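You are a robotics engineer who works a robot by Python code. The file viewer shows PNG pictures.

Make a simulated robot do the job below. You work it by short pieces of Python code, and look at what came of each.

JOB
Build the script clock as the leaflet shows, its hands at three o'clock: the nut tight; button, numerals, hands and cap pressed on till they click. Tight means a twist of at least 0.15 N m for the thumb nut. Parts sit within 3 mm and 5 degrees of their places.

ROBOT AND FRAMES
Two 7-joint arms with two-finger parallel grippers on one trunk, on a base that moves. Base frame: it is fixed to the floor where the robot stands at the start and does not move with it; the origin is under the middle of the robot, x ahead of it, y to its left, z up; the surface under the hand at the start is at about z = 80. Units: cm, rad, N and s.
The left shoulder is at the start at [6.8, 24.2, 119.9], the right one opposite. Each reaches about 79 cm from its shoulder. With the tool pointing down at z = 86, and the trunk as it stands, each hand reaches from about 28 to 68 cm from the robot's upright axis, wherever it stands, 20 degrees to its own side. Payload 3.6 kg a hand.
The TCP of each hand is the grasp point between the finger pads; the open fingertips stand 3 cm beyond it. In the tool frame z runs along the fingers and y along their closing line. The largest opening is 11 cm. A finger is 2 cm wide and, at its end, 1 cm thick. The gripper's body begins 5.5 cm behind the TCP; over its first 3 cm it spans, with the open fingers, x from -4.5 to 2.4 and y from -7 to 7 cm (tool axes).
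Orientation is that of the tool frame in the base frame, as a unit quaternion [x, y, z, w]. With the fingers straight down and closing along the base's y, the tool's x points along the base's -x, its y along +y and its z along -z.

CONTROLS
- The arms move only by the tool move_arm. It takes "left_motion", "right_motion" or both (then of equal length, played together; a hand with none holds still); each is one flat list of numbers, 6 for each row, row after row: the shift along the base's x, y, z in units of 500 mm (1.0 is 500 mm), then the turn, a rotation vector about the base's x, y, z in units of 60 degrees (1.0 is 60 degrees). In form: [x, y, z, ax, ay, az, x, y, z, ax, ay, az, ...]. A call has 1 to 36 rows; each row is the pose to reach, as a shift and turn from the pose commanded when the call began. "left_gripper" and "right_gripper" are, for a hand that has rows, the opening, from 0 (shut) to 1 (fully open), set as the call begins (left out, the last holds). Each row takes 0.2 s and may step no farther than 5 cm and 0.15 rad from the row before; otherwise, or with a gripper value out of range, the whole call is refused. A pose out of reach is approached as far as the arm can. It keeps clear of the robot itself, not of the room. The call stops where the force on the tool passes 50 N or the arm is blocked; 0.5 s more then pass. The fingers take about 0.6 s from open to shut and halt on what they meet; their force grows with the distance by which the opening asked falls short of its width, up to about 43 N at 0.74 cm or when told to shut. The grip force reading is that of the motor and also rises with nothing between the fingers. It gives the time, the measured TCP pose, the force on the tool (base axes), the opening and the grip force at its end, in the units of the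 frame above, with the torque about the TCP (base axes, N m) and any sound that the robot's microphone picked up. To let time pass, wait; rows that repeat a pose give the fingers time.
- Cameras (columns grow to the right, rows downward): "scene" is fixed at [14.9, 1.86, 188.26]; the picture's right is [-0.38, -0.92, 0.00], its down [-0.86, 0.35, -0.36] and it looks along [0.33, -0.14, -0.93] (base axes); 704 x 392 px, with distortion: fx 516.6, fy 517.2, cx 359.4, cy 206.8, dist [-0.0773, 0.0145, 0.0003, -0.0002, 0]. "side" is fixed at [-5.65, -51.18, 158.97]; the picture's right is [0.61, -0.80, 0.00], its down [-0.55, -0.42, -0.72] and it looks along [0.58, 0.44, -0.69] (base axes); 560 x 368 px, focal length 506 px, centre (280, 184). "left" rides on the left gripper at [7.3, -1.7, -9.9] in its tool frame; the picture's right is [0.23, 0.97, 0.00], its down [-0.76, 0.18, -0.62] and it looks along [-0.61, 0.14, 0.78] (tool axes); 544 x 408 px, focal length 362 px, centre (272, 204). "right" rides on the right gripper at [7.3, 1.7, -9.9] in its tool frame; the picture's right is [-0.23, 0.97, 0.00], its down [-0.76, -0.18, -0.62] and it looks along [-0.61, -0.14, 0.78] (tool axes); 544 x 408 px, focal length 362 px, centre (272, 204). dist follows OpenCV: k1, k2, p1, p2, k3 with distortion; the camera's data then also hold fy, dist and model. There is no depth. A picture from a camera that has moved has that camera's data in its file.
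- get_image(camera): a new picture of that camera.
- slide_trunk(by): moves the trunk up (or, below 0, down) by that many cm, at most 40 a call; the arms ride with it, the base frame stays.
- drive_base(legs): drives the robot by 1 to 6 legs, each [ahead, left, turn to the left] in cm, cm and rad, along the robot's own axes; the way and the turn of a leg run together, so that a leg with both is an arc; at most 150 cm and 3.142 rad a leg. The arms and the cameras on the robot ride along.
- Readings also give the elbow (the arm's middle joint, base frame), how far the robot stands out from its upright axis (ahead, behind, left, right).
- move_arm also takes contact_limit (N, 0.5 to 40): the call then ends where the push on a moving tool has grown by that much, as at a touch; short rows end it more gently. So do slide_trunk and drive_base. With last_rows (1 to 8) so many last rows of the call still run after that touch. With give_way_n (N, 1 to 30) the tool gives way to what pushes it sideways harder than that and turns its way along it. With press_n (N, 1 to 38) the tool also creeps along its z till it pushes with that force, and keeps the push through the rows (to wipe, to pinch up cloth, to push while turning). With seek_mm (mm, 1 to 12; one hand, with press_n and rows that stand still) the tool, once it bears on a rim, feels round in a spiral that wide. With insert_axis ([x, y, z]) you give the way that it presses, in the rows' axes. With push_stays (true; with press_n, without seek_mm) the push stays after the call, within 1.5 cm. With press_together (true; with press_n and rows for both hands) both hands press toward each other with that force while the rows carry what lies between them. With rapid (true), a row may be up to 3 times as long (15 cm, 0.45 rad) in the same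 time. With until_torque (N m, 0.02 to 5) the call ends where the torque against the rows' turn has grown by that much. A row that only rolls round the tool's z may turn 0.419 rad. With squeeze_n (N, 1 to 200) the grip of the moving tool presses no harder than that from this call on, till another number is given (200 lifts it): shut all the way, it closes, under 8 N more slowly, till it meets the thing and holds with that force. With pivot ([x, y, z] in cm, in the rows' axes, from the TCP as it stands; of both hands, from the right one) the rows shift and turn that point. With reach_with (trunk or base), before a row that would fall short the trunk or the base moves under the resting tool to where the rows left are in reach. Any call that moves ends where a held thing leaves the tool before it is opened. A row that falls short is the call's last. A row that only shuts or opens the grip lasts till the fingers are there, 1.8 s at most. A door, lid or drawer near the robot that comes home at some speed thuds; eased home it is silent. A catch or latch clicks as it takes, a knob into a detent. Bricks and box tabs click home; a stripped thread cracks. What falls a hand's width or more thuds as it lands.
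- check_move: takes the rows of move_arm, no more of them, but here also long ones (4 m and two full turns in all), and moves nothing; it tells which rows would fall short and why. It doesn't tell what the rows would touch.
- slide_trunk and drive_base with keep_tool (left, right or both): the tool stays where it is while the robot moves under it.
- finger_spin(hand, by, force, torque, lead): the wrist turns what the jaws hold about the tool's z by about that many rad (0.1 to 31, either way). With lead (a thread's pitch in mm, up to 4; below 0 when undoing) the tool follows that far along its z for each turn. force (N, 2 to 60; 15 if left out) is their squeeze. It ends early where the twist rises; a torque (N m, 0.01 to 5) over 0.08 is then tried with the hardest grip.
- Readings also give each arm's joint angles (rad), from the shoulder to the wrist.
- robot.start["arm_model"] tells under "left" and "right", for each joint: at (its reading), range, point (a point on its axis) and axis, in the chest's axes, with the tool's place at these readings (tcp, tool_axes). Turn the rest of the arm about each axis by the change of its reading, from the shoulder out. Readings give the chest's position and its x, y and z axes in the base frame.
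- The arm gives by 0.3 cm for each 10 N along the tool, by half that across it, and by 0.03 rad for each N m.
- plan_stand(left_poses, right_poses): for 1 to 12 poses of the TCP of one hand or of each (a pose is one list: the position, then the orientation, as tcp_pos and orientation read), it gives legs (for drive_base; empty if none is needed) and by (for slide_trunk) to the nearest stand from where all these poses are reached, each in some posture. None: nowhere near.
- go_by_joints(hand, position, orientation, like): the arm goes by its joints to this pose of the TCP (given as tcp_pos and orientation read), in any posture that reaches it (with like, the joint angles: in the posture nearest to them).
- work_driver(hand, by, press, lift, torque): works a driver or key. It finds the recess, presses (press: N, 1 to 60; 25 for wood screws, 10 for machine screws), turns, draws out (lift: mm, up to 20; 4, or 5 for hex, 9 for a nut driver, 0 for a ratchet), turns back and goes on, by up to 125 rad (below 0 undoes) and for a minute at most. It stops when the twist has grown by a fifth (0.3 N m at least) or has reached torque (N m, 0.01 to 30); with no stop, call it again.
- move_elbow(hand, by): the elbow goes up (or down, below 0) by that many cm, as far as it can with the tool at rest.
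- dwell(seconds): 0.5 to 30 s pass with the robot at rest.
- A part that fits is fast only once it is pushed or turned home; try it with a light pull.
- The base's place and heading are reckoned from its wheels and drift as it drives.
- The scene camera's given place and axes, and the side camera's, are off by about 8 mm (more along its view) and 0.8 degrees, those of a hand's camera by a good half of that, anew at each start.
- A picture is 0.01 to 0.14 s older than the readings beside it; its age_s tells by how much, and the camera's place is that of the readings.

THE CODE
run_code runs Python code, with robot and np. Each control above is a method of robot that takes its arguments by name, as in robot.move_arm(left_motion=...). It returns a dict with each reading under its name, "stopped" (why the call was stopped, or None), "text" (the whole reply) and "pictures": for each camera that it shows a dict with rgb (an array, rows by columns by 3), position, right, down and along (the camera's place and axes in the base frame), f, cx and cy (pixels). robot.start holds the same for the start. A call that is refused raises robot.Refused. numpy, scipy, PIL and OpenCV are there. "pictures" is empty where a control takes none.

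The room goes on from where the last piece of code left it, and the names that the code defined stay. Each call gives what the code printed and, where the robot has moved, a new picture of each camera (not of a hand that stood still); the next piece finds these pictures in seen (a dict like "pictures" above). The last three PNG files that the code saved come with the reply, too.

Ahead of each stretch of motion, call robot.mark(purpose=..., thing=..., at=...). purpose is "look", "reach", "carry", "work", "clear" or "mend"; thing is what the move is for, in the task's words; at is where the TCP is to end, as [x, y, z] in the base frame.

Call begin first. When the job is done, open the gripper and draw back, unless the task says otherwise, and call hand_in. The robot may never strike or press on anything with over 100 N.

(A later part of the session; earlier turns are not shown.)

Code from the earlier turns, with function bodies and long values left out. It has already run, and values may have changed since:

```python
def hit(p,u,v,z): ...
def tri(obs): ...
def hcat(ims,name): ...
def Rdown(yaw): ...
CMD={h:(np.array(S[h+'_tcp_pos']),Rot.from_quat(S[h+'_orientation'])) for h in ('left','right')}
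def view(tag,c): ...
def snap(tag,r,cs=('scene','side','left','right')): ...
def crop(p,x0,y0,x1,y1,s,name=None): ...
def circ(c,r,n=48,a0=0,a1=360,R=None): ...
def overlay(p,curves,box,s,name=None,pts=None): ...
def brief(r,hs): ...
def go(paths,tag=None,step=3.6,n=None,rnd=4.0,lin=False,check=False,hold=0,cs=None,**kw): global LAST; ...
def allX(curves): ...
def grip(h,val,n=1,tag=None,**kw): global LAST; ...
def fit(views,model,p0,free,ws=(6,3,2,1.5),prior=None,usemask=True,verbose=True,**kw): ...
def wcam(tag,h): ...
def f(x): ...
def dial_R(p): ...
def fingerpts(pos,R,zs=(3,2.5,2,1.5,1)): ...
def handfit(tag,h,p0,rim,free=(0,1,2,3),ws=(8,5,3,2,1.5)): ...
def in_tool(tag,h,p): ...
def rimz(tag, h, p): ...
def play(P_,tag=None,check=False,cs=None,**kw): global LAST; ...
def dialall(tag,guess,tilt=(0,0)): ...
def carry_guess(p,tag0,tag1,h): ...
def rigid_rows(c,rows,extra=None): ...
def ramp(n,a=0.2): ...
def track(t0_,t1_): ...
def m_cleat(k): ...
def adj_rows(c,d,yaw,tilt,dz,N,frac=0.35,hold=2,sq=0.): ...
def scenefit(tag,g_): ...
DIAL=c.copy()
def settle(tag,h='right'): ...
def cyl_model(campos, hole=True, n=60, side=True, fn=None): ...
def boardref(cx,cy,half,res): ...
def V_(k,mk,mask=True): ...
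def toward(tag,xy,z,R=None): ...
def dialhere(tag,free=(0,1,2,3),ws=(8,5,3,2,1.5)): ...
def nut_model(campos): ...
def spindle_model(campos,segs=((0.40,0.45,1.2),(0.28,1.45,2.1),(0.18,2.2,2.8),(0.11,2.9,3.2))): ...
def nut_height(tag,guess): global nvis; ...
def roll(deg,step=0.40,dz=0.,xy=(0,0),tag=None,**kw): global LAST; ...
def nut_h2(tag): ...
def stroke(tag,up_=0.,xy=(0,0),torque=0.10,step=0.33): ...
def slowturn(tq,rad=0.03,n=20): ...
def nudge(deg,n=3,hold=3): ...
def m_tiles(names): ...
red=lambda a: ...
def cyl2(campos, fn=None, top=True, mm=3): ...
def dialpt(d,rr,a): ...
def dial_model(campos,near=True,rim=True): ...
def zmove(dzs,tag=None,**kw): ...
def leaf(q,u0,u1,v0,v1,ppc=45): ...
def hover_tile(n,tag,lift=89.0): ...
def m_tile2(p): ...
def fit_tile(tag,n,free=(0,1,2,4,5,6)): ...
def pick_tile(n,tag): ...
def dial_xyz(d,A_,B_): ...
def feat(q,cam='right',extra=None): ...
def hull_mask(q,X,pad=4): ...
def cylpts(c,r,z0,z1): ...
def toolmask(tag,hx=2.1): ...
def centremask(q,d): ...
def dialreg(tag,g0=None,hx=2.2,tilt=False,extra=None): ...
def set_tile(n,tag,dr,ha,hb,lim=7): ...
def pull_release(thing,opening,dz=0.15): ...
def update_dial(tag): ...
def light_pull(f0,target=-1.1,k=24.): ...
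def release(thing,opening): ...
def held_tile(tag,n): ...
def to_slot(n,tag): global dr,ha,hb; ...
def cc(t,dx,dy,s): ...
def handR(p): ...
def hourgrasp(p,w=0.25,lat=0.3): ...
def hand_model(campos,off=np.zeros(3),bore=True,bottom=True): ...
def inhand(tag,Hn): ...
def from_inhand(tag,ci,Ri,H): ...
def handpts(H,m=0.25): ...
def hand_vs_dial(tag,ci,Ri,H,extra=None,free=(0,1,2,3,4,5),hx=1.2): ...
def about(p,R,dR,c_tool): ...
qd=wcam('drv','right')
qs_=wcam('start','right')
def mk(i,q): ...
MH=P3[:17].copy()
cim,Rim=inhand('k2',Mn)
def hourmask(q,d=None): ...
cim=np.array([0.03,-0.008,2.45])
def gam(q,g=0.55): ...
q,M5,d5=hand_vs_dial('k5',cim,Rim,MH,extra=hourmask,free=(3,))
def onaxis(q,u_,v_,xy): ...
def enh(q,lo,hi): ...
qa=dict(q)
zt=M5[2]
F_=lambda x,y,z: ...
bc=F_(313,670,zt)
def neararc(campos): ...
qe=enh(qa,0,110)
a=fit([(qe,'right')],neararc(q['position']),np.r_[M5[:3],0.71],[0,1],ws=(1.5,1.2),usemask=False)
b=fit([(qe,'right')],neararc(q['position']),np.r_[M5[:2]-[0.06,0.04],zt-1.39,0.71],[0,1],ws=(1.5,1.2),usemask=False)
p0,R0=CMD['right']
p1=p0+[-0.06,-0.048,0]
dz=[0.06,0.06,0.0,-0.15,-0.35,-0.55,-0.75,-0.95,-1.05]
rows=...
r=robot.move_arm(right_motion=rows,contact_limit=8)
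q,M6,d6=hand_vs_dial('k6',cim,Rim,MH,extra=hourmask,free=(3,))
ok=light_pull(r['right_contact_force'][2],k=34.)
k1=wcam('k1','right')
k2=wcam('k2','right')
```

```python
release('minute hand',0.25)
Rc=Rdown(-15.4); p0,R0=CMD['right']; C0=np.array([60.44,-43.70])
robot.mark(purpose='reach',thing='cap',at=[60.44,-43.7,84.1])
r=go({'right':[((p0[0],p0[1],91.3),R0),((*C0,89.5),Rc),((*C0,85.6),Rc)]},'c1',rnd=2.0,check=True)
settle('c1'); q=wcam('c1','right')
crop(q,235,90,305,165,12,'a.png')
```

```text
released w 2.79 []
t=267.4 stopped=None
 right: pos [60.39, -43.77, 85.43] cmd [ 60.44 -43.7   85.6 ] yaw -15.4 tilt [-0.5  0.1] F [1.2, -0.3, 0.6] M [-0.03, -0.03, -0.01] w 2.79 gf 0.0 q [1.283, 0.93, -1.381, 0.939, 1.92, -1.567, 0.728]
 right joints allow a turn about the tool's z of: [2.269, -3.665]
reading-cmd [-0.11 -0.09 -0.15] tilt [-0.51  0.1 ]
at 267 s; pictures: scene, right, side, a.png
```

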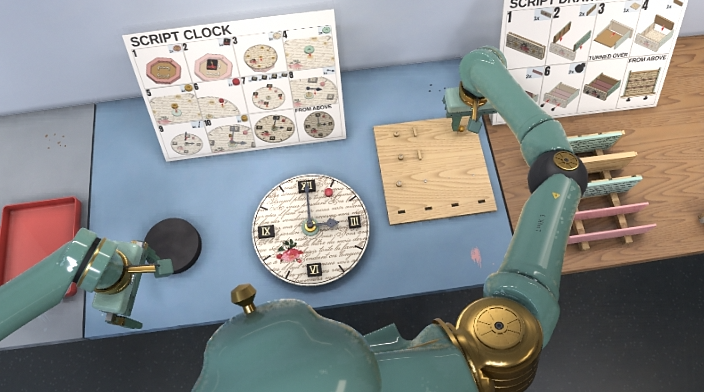

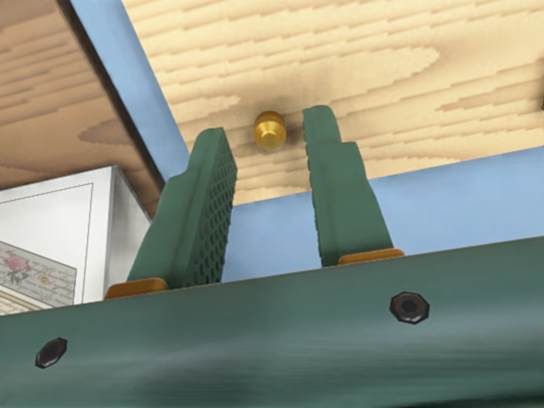

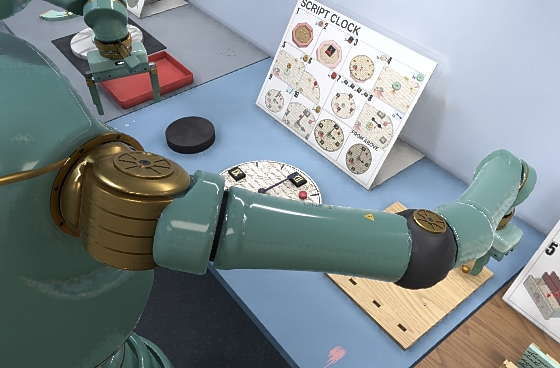

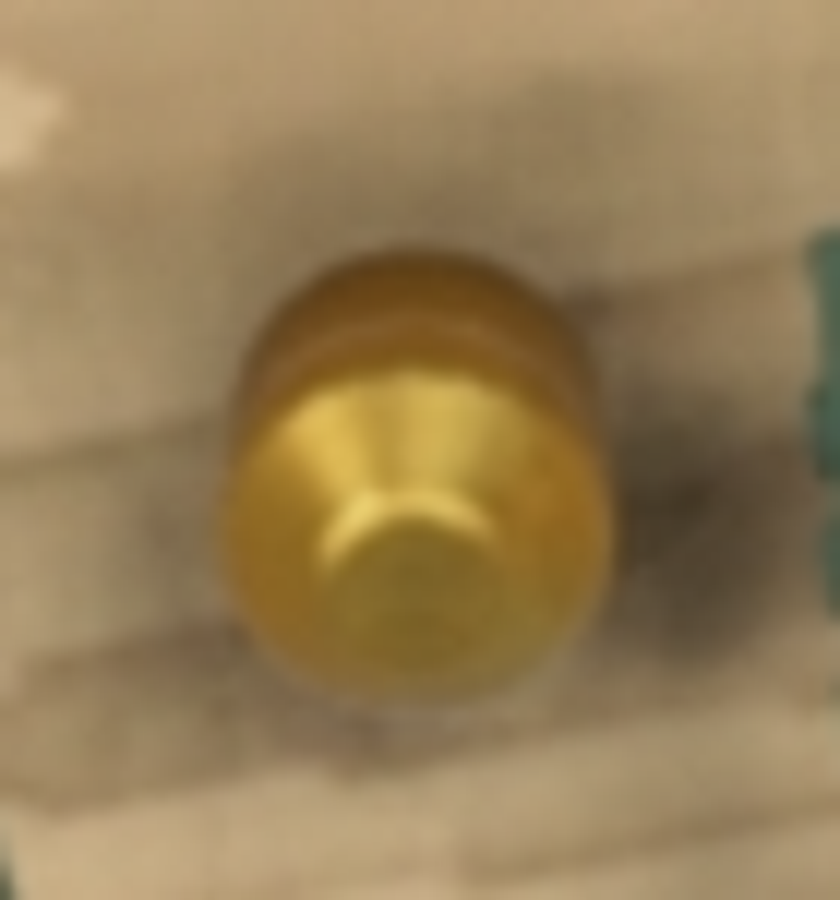

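```python
def capm(campos):
    # x,y,zbottom,r,h,rtop,htop
    def m(p):
        x,y,z,r,hh,rt,ht=p; d=campos[:2]-p[:2]; a=np.degrees(np.arctan2(d[1],d[0])); kw=dict(minmag=3)
        return [(*circ((x,y,z+hh),r,30,a+85,a+275),0,kw),(*circ((x,y,z),r,24,a-80,a+80),0,kw),(*circ((x,y,z+hh),r,12,a-40,a+40),0,kw),(*circ((x,y,z+ht),rt,10,a-50,a+50),0,kw)]
    return m
CP=fit([(q,'right')],capm(q['position']),np.array([60.44,-43.7,80.87,0.6,1.0,0.28,1.25]),[0,1,3,4,5,6],ws=(3,2,1.5,1.2))
overlay(q,[allX(capm(q['position'])(CP))],(235,90,305,165),12,'a.png')
for qq in(k1,k2): print(fit([(qq,'right')],lambda p:capm(qq['position'])(p)[:1],CP,[0,1],ws=(4,2,1.5),verbose=False))
print(view('c1','right')['pose'][0],view('c1','right')['cmd'][0])
```

```text
[ 60.46  -43.767  80.87    0.6     0.959   0.244   1.245] sd [0.005 0.004 0.003 0.013 0.025 0.059] n 76 med 0.21
[ 60.469 -43.747  80.87    0.6     0.959   0.244   1.245]
[ 60.472 -43.665  80.87    0.6     0.959   0.244   1.245]
[ 60.37  -43.76   85.497] [ 60.44 -43.7   85.6 ]
at 267 s; pictures: a.png
```

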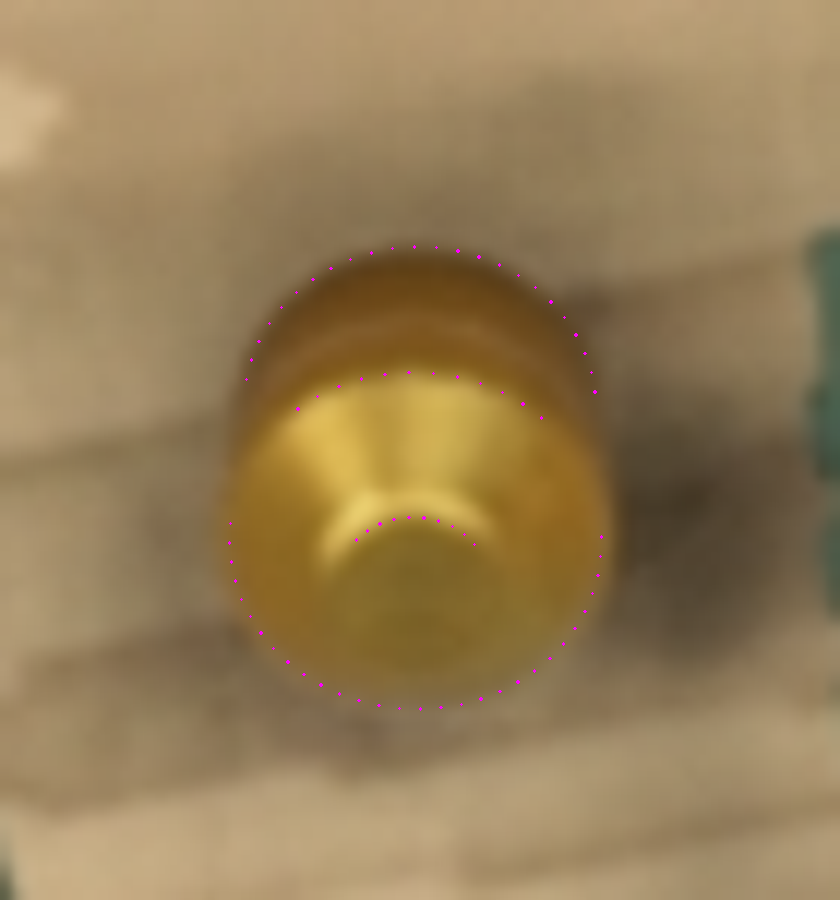

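```python
p=toward('c1',CP[:2],84.18)
robot.mark(purpose='reach',thing='cap',at=[float(v) for v in p])
r=go({'right':[(p+[0,0,0.9],Rc),(p,Rc)]},n=3,rnd=0.3)
r=grip('right',0.0,tag='c2',squeeze_n=25)
q=wcam('c2','right'); pos,R=view('c2','right')['pose']
C2=fit([(q,'right')],capm(q['position']),CP,[0,1],ws=(4,2,1.5,1.2)); C2b=fit([(q,'right')],capm(q['position']),C2,[0,1,2],ws=(1.5,1.2))
cic=R.inv().apply(C2[:3]-pos); print('cap bottom in tool',cic,R.inv().apply(C2b[:3]-pos))
overlay(q,[allX(capm(q['position'])(C2))],(235,105,305,180),12,'a.png')
if 1.0<r['right_grip_width']<1.3:
    DIAL[:4]=[50.68,-2.76,-15.6,82.48]
    p0,R0=CMD['right']; pp=np.r_[np.array([50.77,-2.86])-Rc.apply(cic)[:2]+Rc.apply(cim)[:2],85.8+0.75+cic[2]]
    robot.mark(purpose='carry',thing='cap',at=[float(pp[0]),float(pp[1]),88.6])
    r=go({'right':[((p0[0],p0[1],91.8),Rc),((pp[0],pp[1],92.0),Rc),(pp,Rc)]},'c3',rnd=2.0,check=True)
    settle('c3'); q=wcam('c3','right'); crop(gam(q,0.7),230,70,310,180,9,'b.png')
```

```text
t=268.3 stopped=None
 right: pos [60.62, -43.84, 84.24] cmd [ 60.53 -43.71  84.24] yaw -15.5 tilt [-0.5  0.1] F [-0.3, 0.9, 0.0] M [0.0, -0.04, 0.02] w 2.79 gf 0.1 q [1.264, 0.904, -1.377, 0.897, 1.908, -1.538, 0.7]
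 right joints allow a turn about the tool's z of: [2.269, -3.665]
t=269.3 stopped=None
 right: pos [60.4, -43.76, 84.28] cmd [ 60.53 -43.71  84.24] yaw -15.6 tilt [-0.6  0.1] F [0.6, 0.7, 0.4] M [-0.02, -0.03, 0.01] w 1.24 gf 23.5 q [1.264, 0.906, -1.375, 0.897, 1.908, -1.539, 0.7]
 right joints allow a turn about the tool's z of: [2.269, -3.665]
[ 60.478 -43.787  80.87    0.6     0.959   0.244   1.245] sd [0.003 0.005] n 39 med 0.11
[ 60.497 -43.8    80.826   0.6     0.959   0.244   1.245] sd [0.028 0.019 0.066] n 38 med 0.12
cap bottom in tool [-0.074 -0.015  3.382] [-0.097 -0.022  3.426]
t=273.8 stopped=None
 right: pos [50.59, -2.82, 89.92] cmd [50.67 -2.83 89.93] yaw -15.6 tilt [-0.6  0.1] F [0.4, 0.8, -0.3] M [0.01, -0.02, 0.0] w 1.24 gf 23.0 q [1.456, 0.499, -1.635, 1.815, 1.864, -1.744, 2.142]
 right joints allow a turn about the tool's z of: [0.873, -5.411]
reading-cmd [-0.1  -0.01  0.04] tilt [-0.63  0.04]
at 274 s; pictures: scene, right, side, a.png, b.png
```

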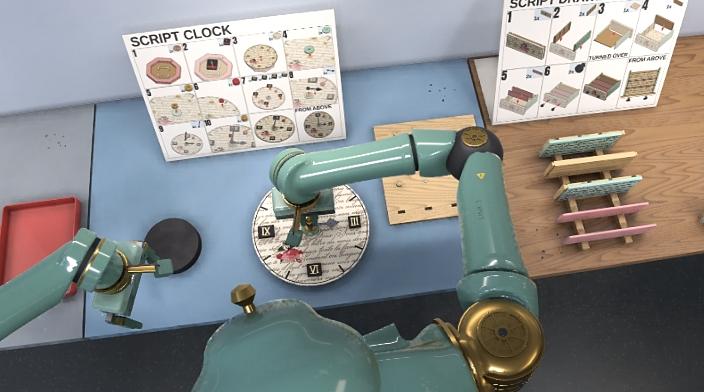

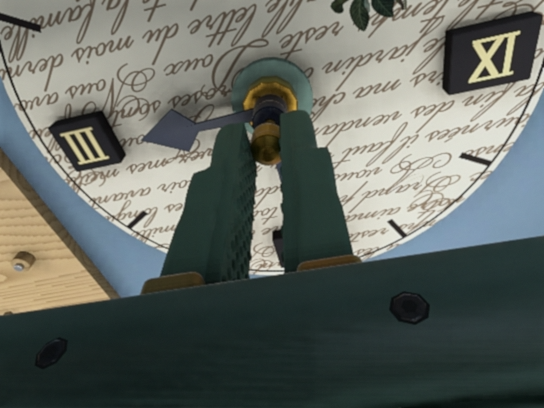

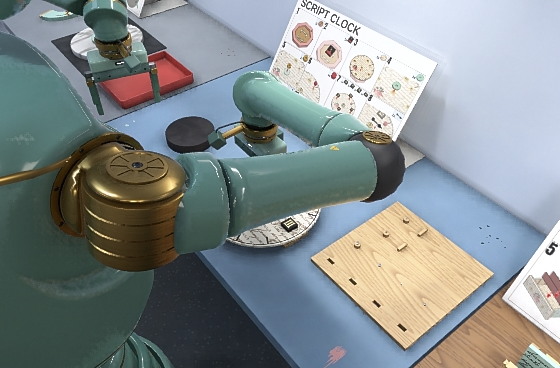

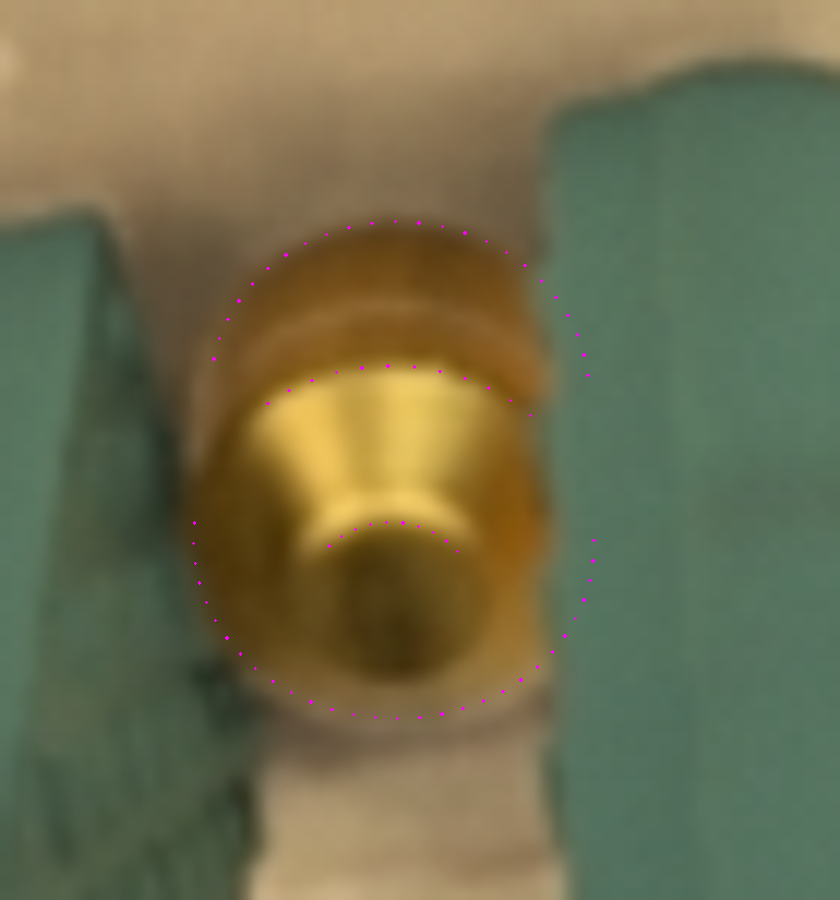

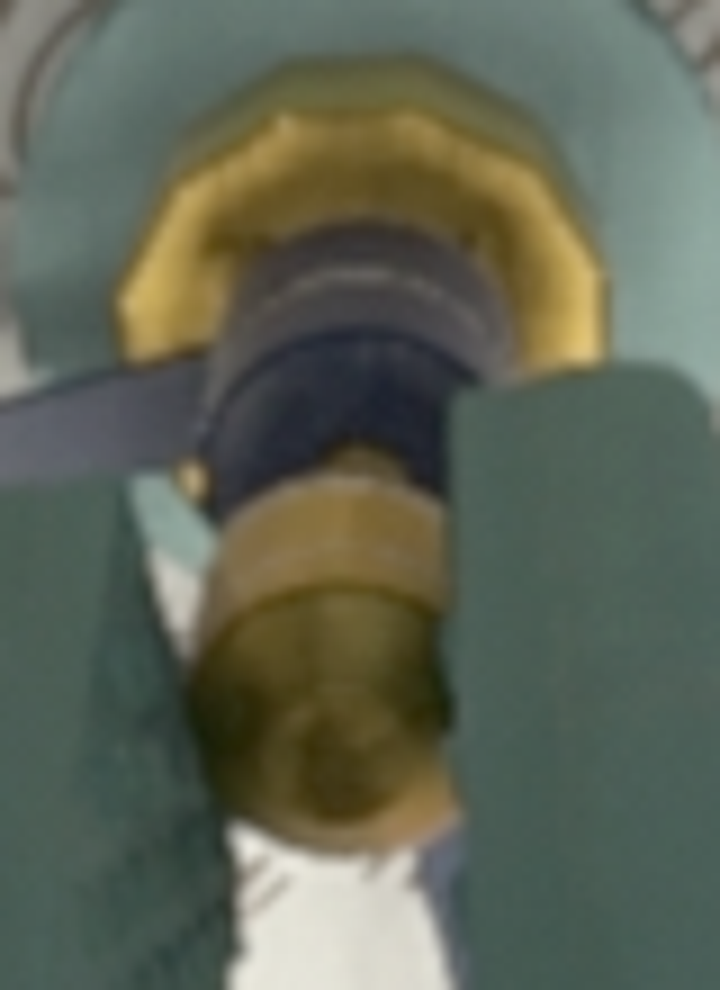

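```python
def minmask(q,d=None):
    d=DIAL if d is None else d; H=MH.copy(); H[:6]=[d[0],d[1],d[3]+2.85,d[2]-0.3,0,0]; return hull_mask(q,handpts(H,0.4))
def avgcam(tag,n=5):
    q=dict(wcam(tag,'right')); q['rgb']=np.mean([robot.get_image(camera='right')['pictures']['right']['rgb'].astype(float) for i in range(n)],0); return q
def botarc(campos):
    def m(p):
        d=campos[:2]-p[:2]; a=np.degrees(np.arctan2(d[1],d[0])); return [(*circ(p[:3],p[3],24,a-75,a+45),0,dict(minmag=2))]
    return m
q2=wcam('c2','right'); pos,R=view('c2','right')['pose']
cb=fit([(q2,'right')],neararc(q2['position']),np.r_[C2[:3],0.63],[0,1],ws=(1.5,1.2)); print('cap bottom in tool (r .63)',R.inv().apply(cb[:3]-pos))
cic=R.inv().apply(cb[:3]-pos)
def cap_vs(tag):
    q=avgcam(tag); pos,R=view(tag,'right')['pose']; qe=enh(q,0,150); q['rgb']=q['rgb'].astype(np.uint8)
    d=dialreg(tag,hx=1.2,extra=hourmask(q)|minmask(q)); c=pos+R.apply(cic); sp=d[:2]+[-0.045,-0.03]
    cf=fit([(qe,'right')],neararc(q['position']),np.r_[c,0.63],[0,1],ws=(1.5,1.2),usemask=False,verbose=False)
    hb=fit([(qe,'right')],neararc(q['position']),np.r_[sp,d[3]+2.85,0.73],[0,1],ws=(1.5,1.2),usemask=False,verbose=False)
    print('cap',c,'refit',cf[:2],'over dial',c[2]-d[3],'| spindle by dial - cap',sp-c[:2],'hub arc - cap',hb[:2]-c[:2])
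    cs=[circ(np.r_[sp,d[3]+z_],r_,40)[0] for r_,z_ in((0.71,2.85),(0.19,2.85))]+[circ(c,0.63,40)[0],circ(c+[0,0,0.96],0.63,40)[0]]
    hcat([crop(qe,235,85,300,175,12),overlay(qe,cs,(235,85,300,175),12)],'a.png'); return d,c,sp,hb
d,c,sp,hb=cap_vs('c3')
```

```text
[ 60.504 -43.804  80.87    0.63 ] sd [0.004 0.007] n 19 med 0.06
cap bottom in tool (r .63) [-0.104 -0.024  3.381]
dialreg [ 50.714  -2.799 -15.553  82.514] n 26380 corr 0.953
cap [50.663 -2.878 86.579] refit [50.631 -2.861] over dial 4.064941383876331 | spindle by dial - cap [0.006 0.049] hub arc - cap [-0.039  0.071]
at 274 s; pictures: a.png
```

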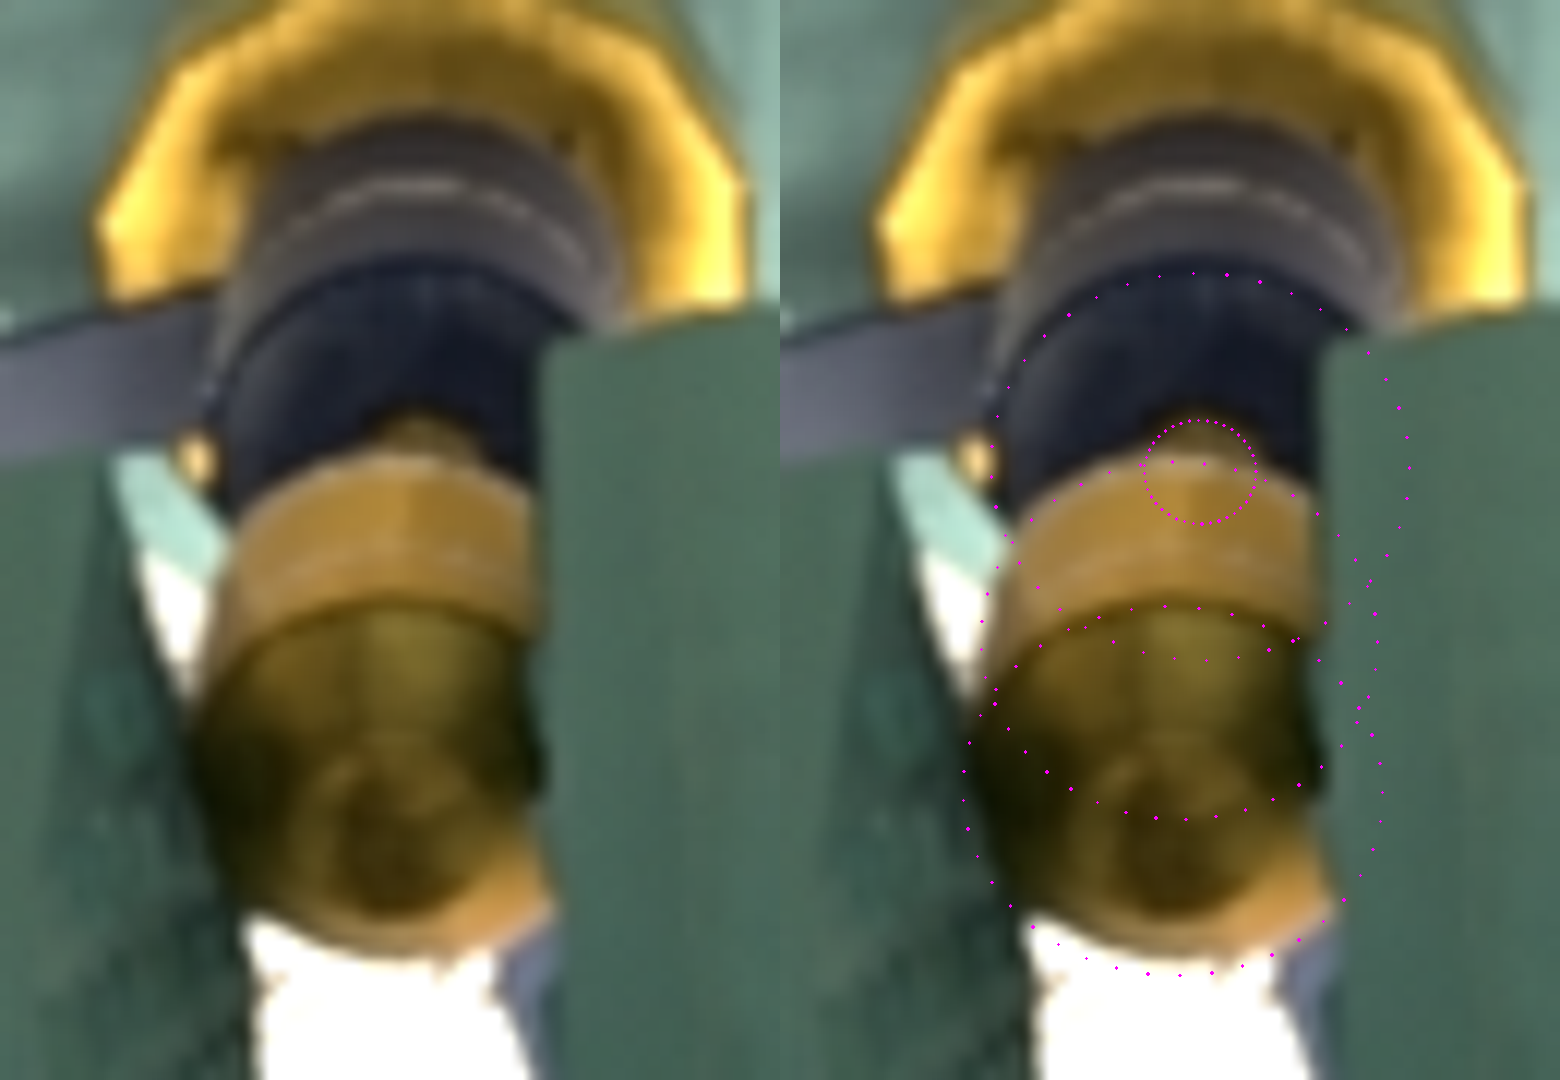

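```python
p0,R0=CMD['right']; p1=p0+[-0.01,0.045,0]
robot.mark(purpose='carry',thing='cap',at=[float(p1[0]),float(p1[1]),88.7])
r=go({'right':[(p1+[0,0,-0.15],R0),(p1+[0,0,-0.62],R0)]},'c4',n=4,rnd=0.08,contact_limit=3)
d,c,sp,hb=cap_vs('c4')
```

```text
t=274.9 stopped=None
 right: pos [50.56, -2.78, 89.33] cmd [50.66 -2.78 89.31] yaw -15.6 tilt [-0.6  0.1] F [0.0, 0.4, -0.6] M [-0.01, 0.0, 0.0] w 1.24 gf 23.2 q [1.443, 0.497, -1.637, 1.808, 1.847, -1.735, 2.135]
 right joints allow a turn about the tool's z of: [0.873, -5.236]
dialreg [ 50.705  -2.799 -15.477  82.488] n 26018 corr 0.955
cap [50.674 -2.878 85.963] refit [50.638 -2.857] over dial 3.4755301652417785 | spindle by dial - cap [-0.013  0.049] hub arc - cap [-0.055  0.055]
at 275 s; pictures: scene, right, side, a.png
```

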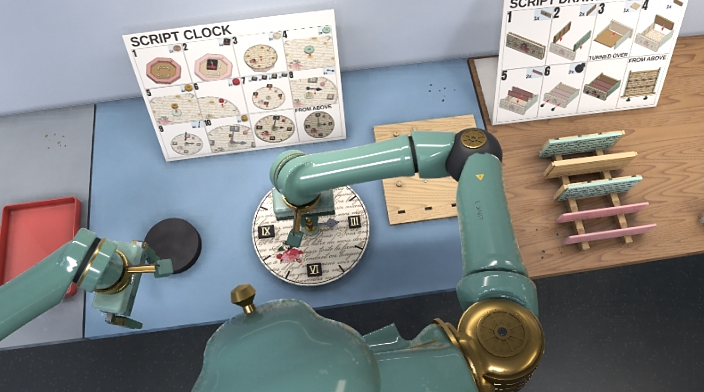

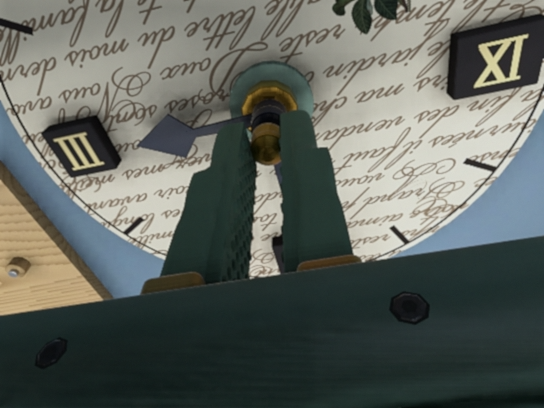

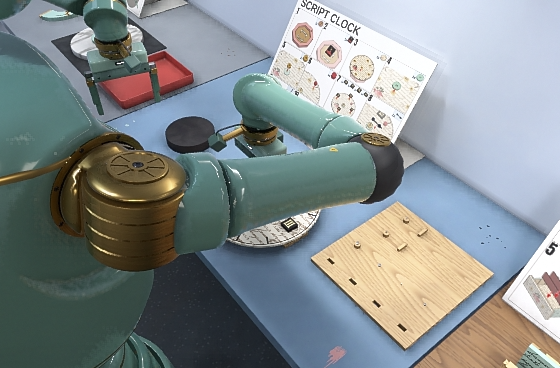

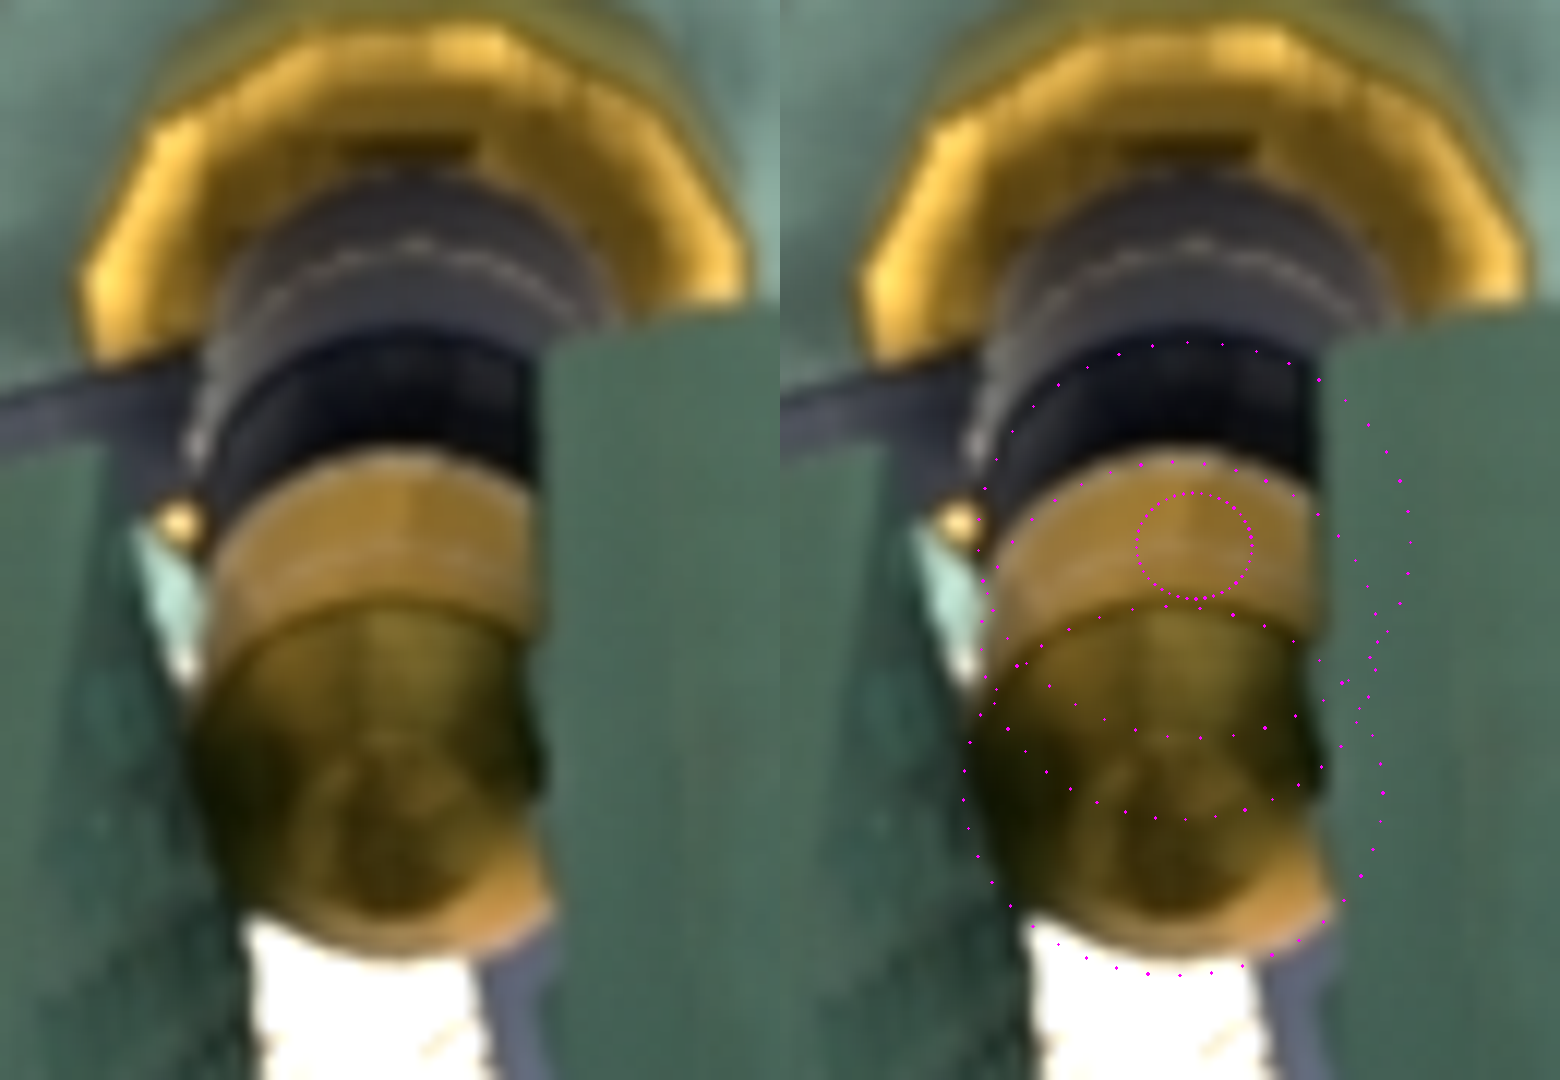

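```python
p0,R0=CMD['right']; dx,dy=-0.005,0.045; p1=p0+[dx,dy,0]
robot.mark(purpose='work',thing='cap',at=[float(p1[0]),float(p1[1]),88.7])
dz=[-0.02,-0.08,-0.2,-0.35,-0.5,-0.65,-0.8,-0.95,-1.05]; rows=[]
for z_ in dz: rows+=[dx/50,dy/50,z_/50,0,0,0]
r=robot.move_arm(right_motion=rows,contact_limit=8); snap('c5',r,['scene','side','right'])
CMD['right']=(np.r_[p1[:2],r['right_tcp_pos'][2] if r['stopped'] else p0[2]+dz[-1]],R0); view('c5','right')['cmd']=CMD['right']; brief(r,['right'])
d,c,sp,hb=cap_vs('c5')
```

```text
t=276.8 stopped=stopped in row 7 (right hand): the force on the tool changed by as much as was asked; the commanded pose now lies on the row's line, as far along as the tool got
 right: pos [50.56, -2.67, 89.18] cmd [50.66 -2.74 89.18] yaw -15.6 tilt [-0.6  0.1] F [0.1, -0.2, 1.6] M [0.0, 0.01, -0.01] w 1.24 gf 22.7 q [1.44, 0.494, -1.641, 1.805, 1.841, -1.731, 2.135]
 right joints allow a turn about the tool's z of: [0.873, -5.236]
 stopped in row 7 (right hand): the force on the tool changed by as much as was asked; the commanded pose now lies on the row's line, as far along as the tool got
dialreg [ 50.717  -2.735 -15.507  82.542] n 26057 corr 0.951
cap [50.594 -2.71  85.808] refit [50.559 -2.696] over dial 3.266309462972586 | spindle by dial - cap [ 0.078 -0.055] hub arc - cap [ 0.038 -0.047]
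at 277 s; pictures: scene, side, a.png
```

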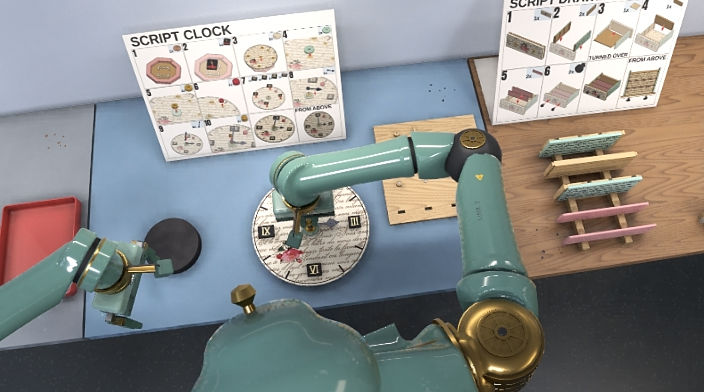

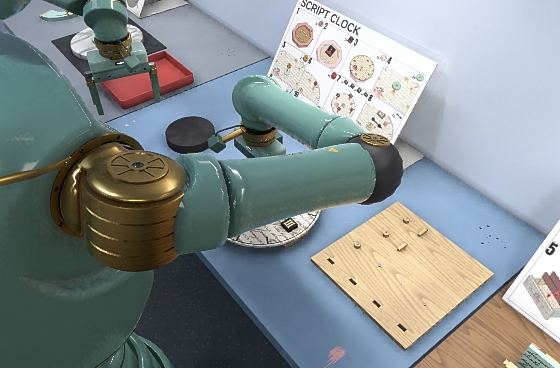

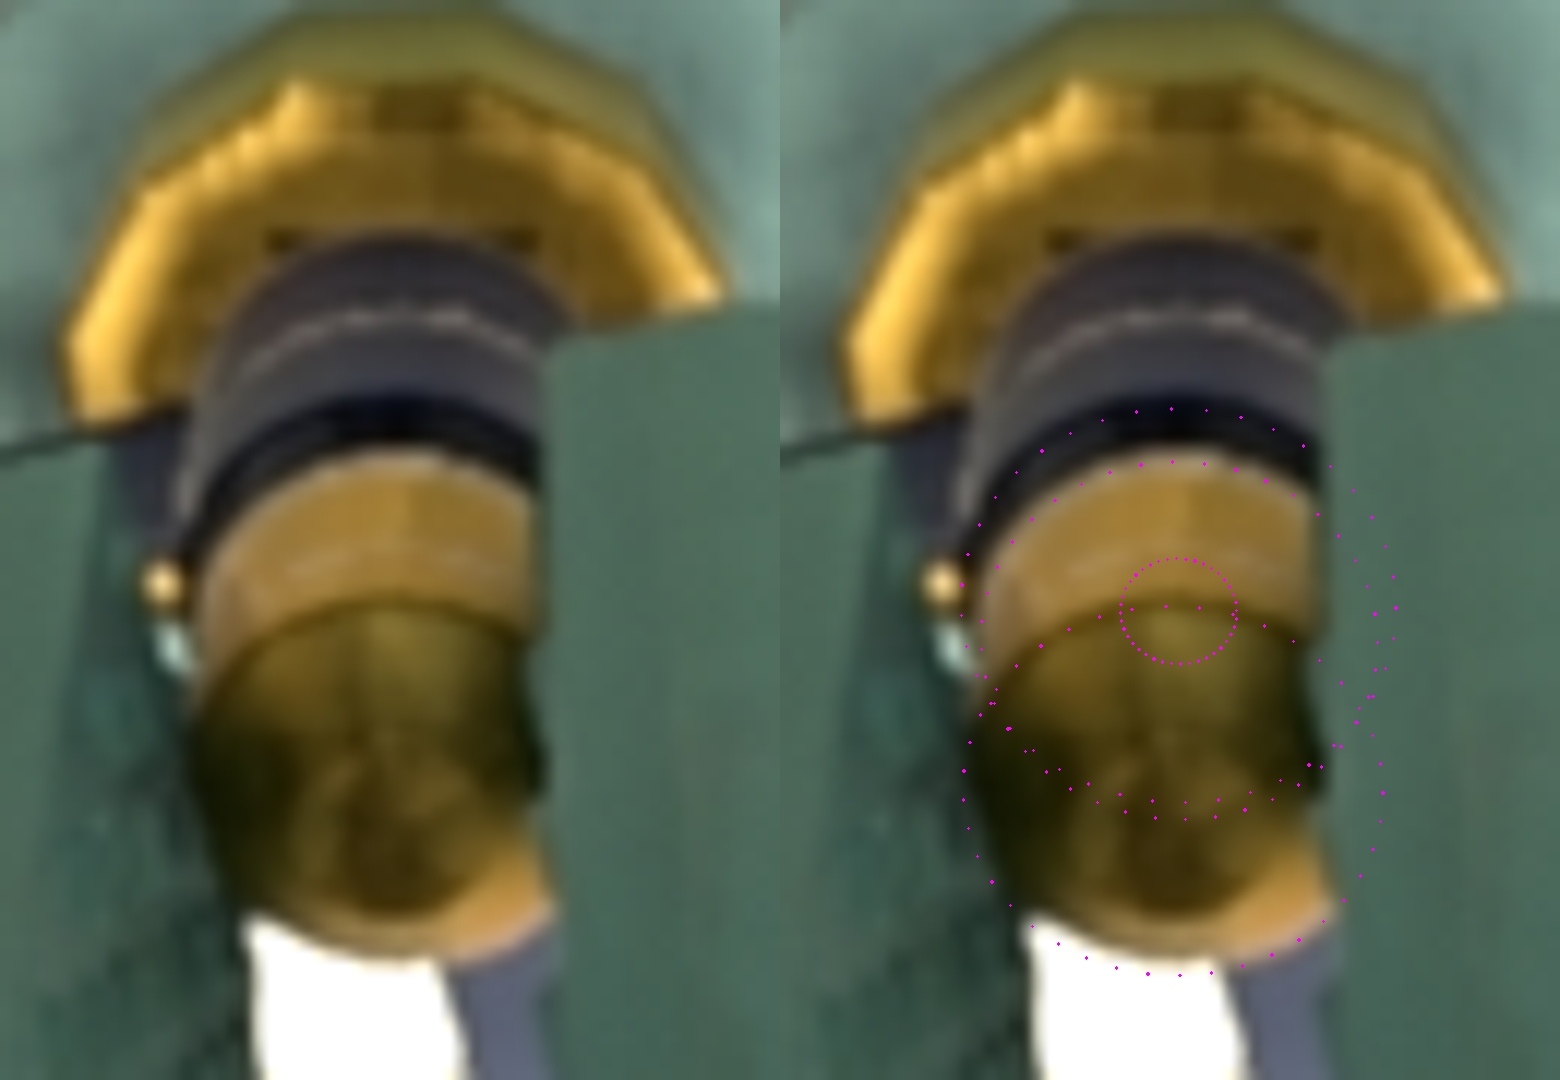

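```python
p0,R0=CMD['right']; dx,dy=0.065,-0.055; p1=p0+[dx,dy,0]
robot.mark(purpose='work',thing='cap',at=[float(p1[0]),float(p1[1]),88.7])
dz=[0.08,0.08,0.02,-0.1,-0.25,-0.4,-0.55,-0.7,-0.85]; rows=[]
for z_ in dz: rows+=[dx/50,dy/50,z_/50,0,0,0]
r=robot.move_arm(right_motion=rows,contact_limit=8); snap('c6',r,['scene','side','right'])
CMD['right']=(np.r_[p1[:2],r['right_tcp_pos'][2] if r['stopped'] else p0[2]+dz[-1]],R0); view('c6','right')['cmd']=CMD['right']; brief(r,['right'])
d,c,sp,hb=cap_vs('c6')
```

```text
t=279.2 stopped=stopped in row 9 (right hand): the force on the tool changed by as much as was asked; the commanded pose now lies on the row's line, as far along as the tool got
 right: pos [50.61, -2.77, 88.89] cmd [50.72 -2.79 88.89] yaw -15.6 tilt [-0.6  0.1] F [-0.9, -0.5, 3.0] M [-0.03, 0.03, 0.01] w 1.24 gf 23.4 q [1.433, 0.49, -1.641, 1.794, 1.834, -1.726, 2.124]
 right joints allow a turn about the tool's z of: [0.873, -5.236]
 stopped in row 9 (right hand): the force on the tool changed by as much as was asked; the commanded pose now lies on the row's line, as far along as the tool got
dialreg [ 50.648  -2.776 -15.609  82.552] n 25885 corr 0.955
cap [50.646 -2.812 85.452] refit [50.61  -2.802] over dial 2.899336955688753 | spindle by dial - cap [-0.043  0.006] hub arc - cap [-0.085  0.025]
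at 279 s; pictures: scene, right, side, a.png
```

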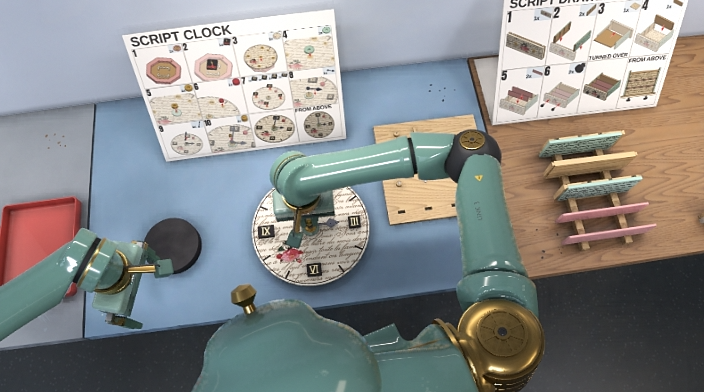

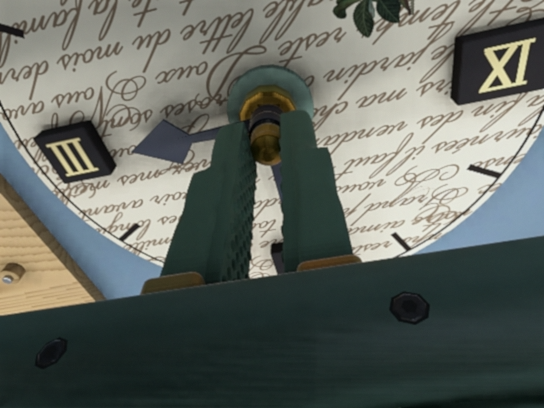

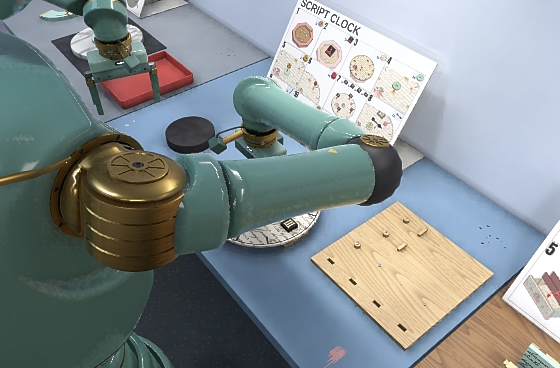

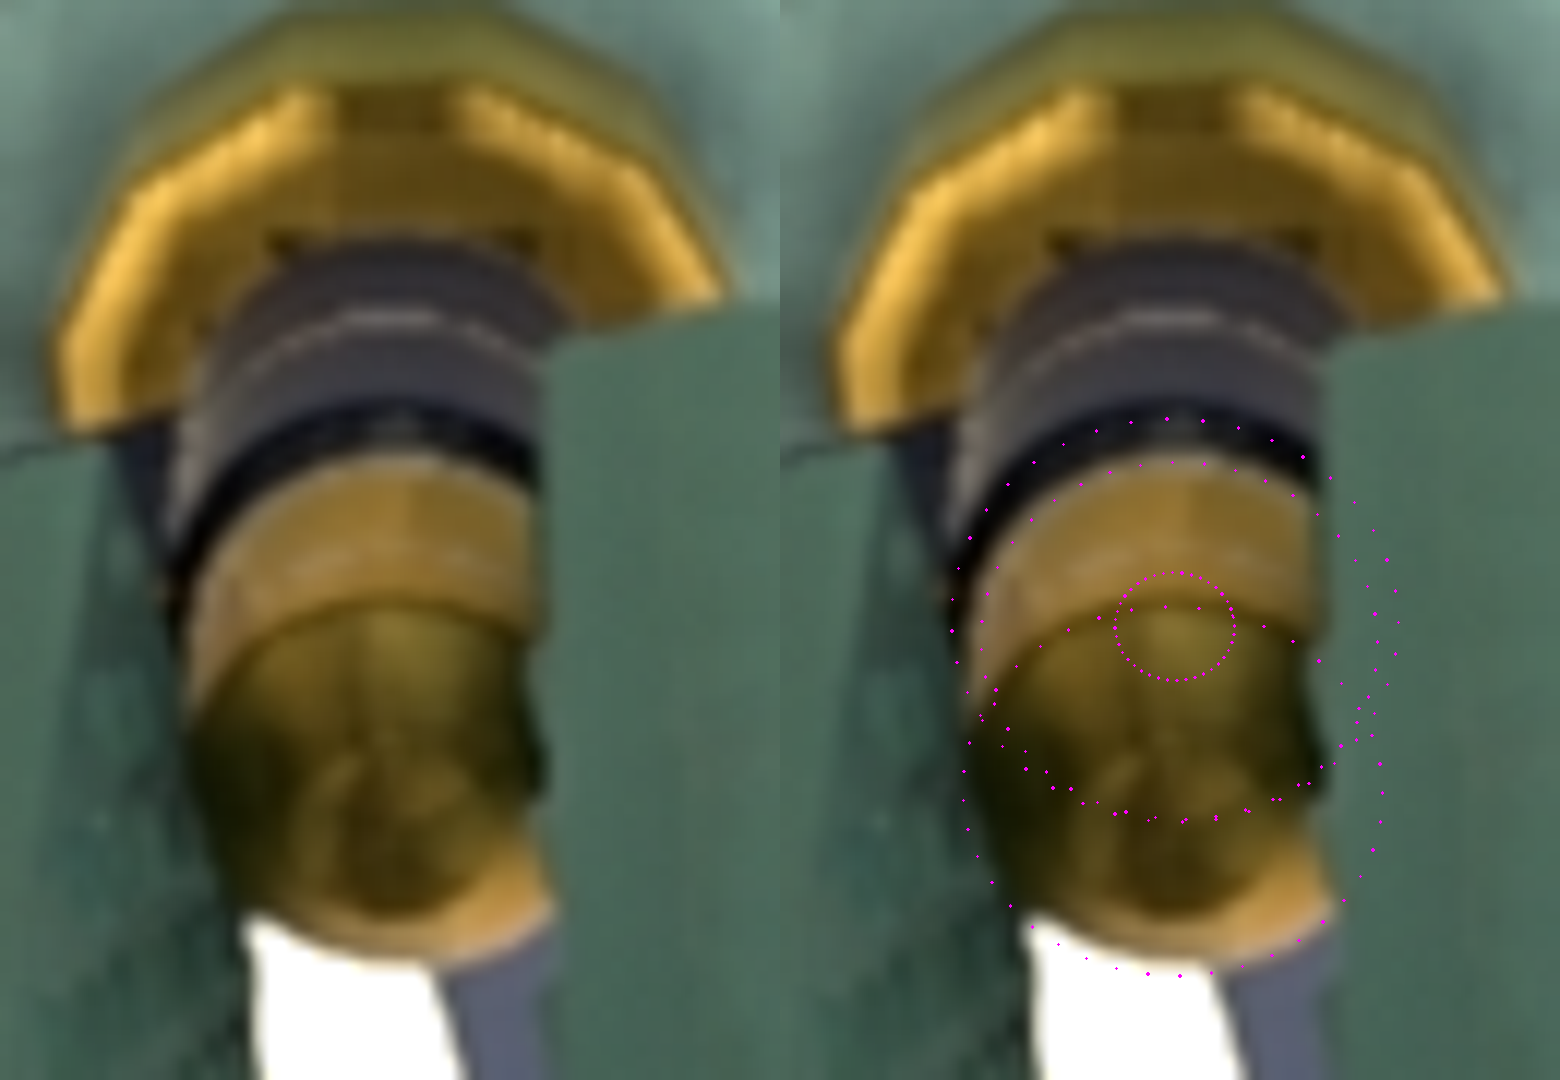

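```python
print(r['text'])
p0,R0=CMD['right']
robot.mark(purpose='work',thing='cap',at=[float(p0[0]),float(p0[1]),88.8])
dz=[-0.08,-0.16,-0.24,-0.32,-0.4,-0.48,-0.55]; rows=[]
for z_ in dz: rows+=[-0.02/50,0,z_/50,0,0,0]
r=robot.move_arm(right_motion=rows,contact_limit=12); snap('c7',r,['scene','side','right'])
CMD['right']=(np.r_[p0[0]-0.02,p0[1],r['right_tcp_pos'][2] if r['stopped'] else p0[2]+dz[-1]],R0); view('c7','right')['cmd']=CMD['right']; brief(r,['right'])
d,c,sp,hb=cap_vs('c7')
```

```text
time_s: 279.2
left_tcp_pos: [46.05, 29.82, 98.09]
left_orientation: [-0.501, 0.865, 0.001, -0.001]
left_contact_force: [0.0, 0.6, 0.5]
left_moment: [-0.02, 0.0, -0.03]
left_grip_width: 11.02
left_gripper_force: 0.1
left_joint angles: [1.976, 0.955, -2.012, 2.197, -2.023, 1.555, -1.34]
left_elbow: [33.3, 54.77, 124.7]
right_tcp_pos: [50.61, -2.77, 88.89]
right_orientation: [0.136, 0.991, 0.0, -0.005]
right_contact_force: [-0.9, -0.5, 3.0]
right_moment: [-0.03, 0.03, 0.01]
right_grip_width: 1.24
right_gripper_force: 23.4
right_joint angles: [1.433, 0.49, -1.641, 1.794, 1.834, -1.726, 2.124]
right_elbow: [41.18, -29.84, 112.66]
right joints allow a turn about the tool's z of: [0.873, -5.236]
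trunk travel left (down, up): [-32.0, 44.3]
robot x, y, heading: [7.27, 6.69, -0.004]
stands out: [49.4, 32.3, 55.2, 42.3]
chest position: [11.73, 6.76, 120.59]
chest axes: [[0.9914, -0.003, -0.1306], [0.003, 1.0, 0.0], [0.1306, -0.0004, 0.9914]]
stopped in row 9 (right hand): the force on the tool changed by as much as was asked; the commanded pose now lies on the row's line, as far along as the tool got
t=280.7 stopped=None
 right: pos [50.63, -2.83, 88.8] cmd [50.7  -2.79 88.34] yaw -15.4 tilt [-0.6  0.2] F [-1.6, 0.6, 12.1] M [0.04, 0.08, 0.01] w 1.24 gf 23.1 q [1.429, 0.494, -1.641, 1.792, 1.827, -1.721, 2.121]
 right joints allow a turn about the tool's z of: [0.873, -5.236]
 heard: snap
dialreg [ 50.695  -2.758 -15.591  82.558] n 25722 corr 0.953
cap [50.669 -2.809 85.346] refit [50.632 -2.797] over dial 2.78813695270118 | spindle by dial - cap [-0.019  0.022] hub arc - cap [-0.06   0.031]
at 281 s; pictures: scene, side, a.png
```

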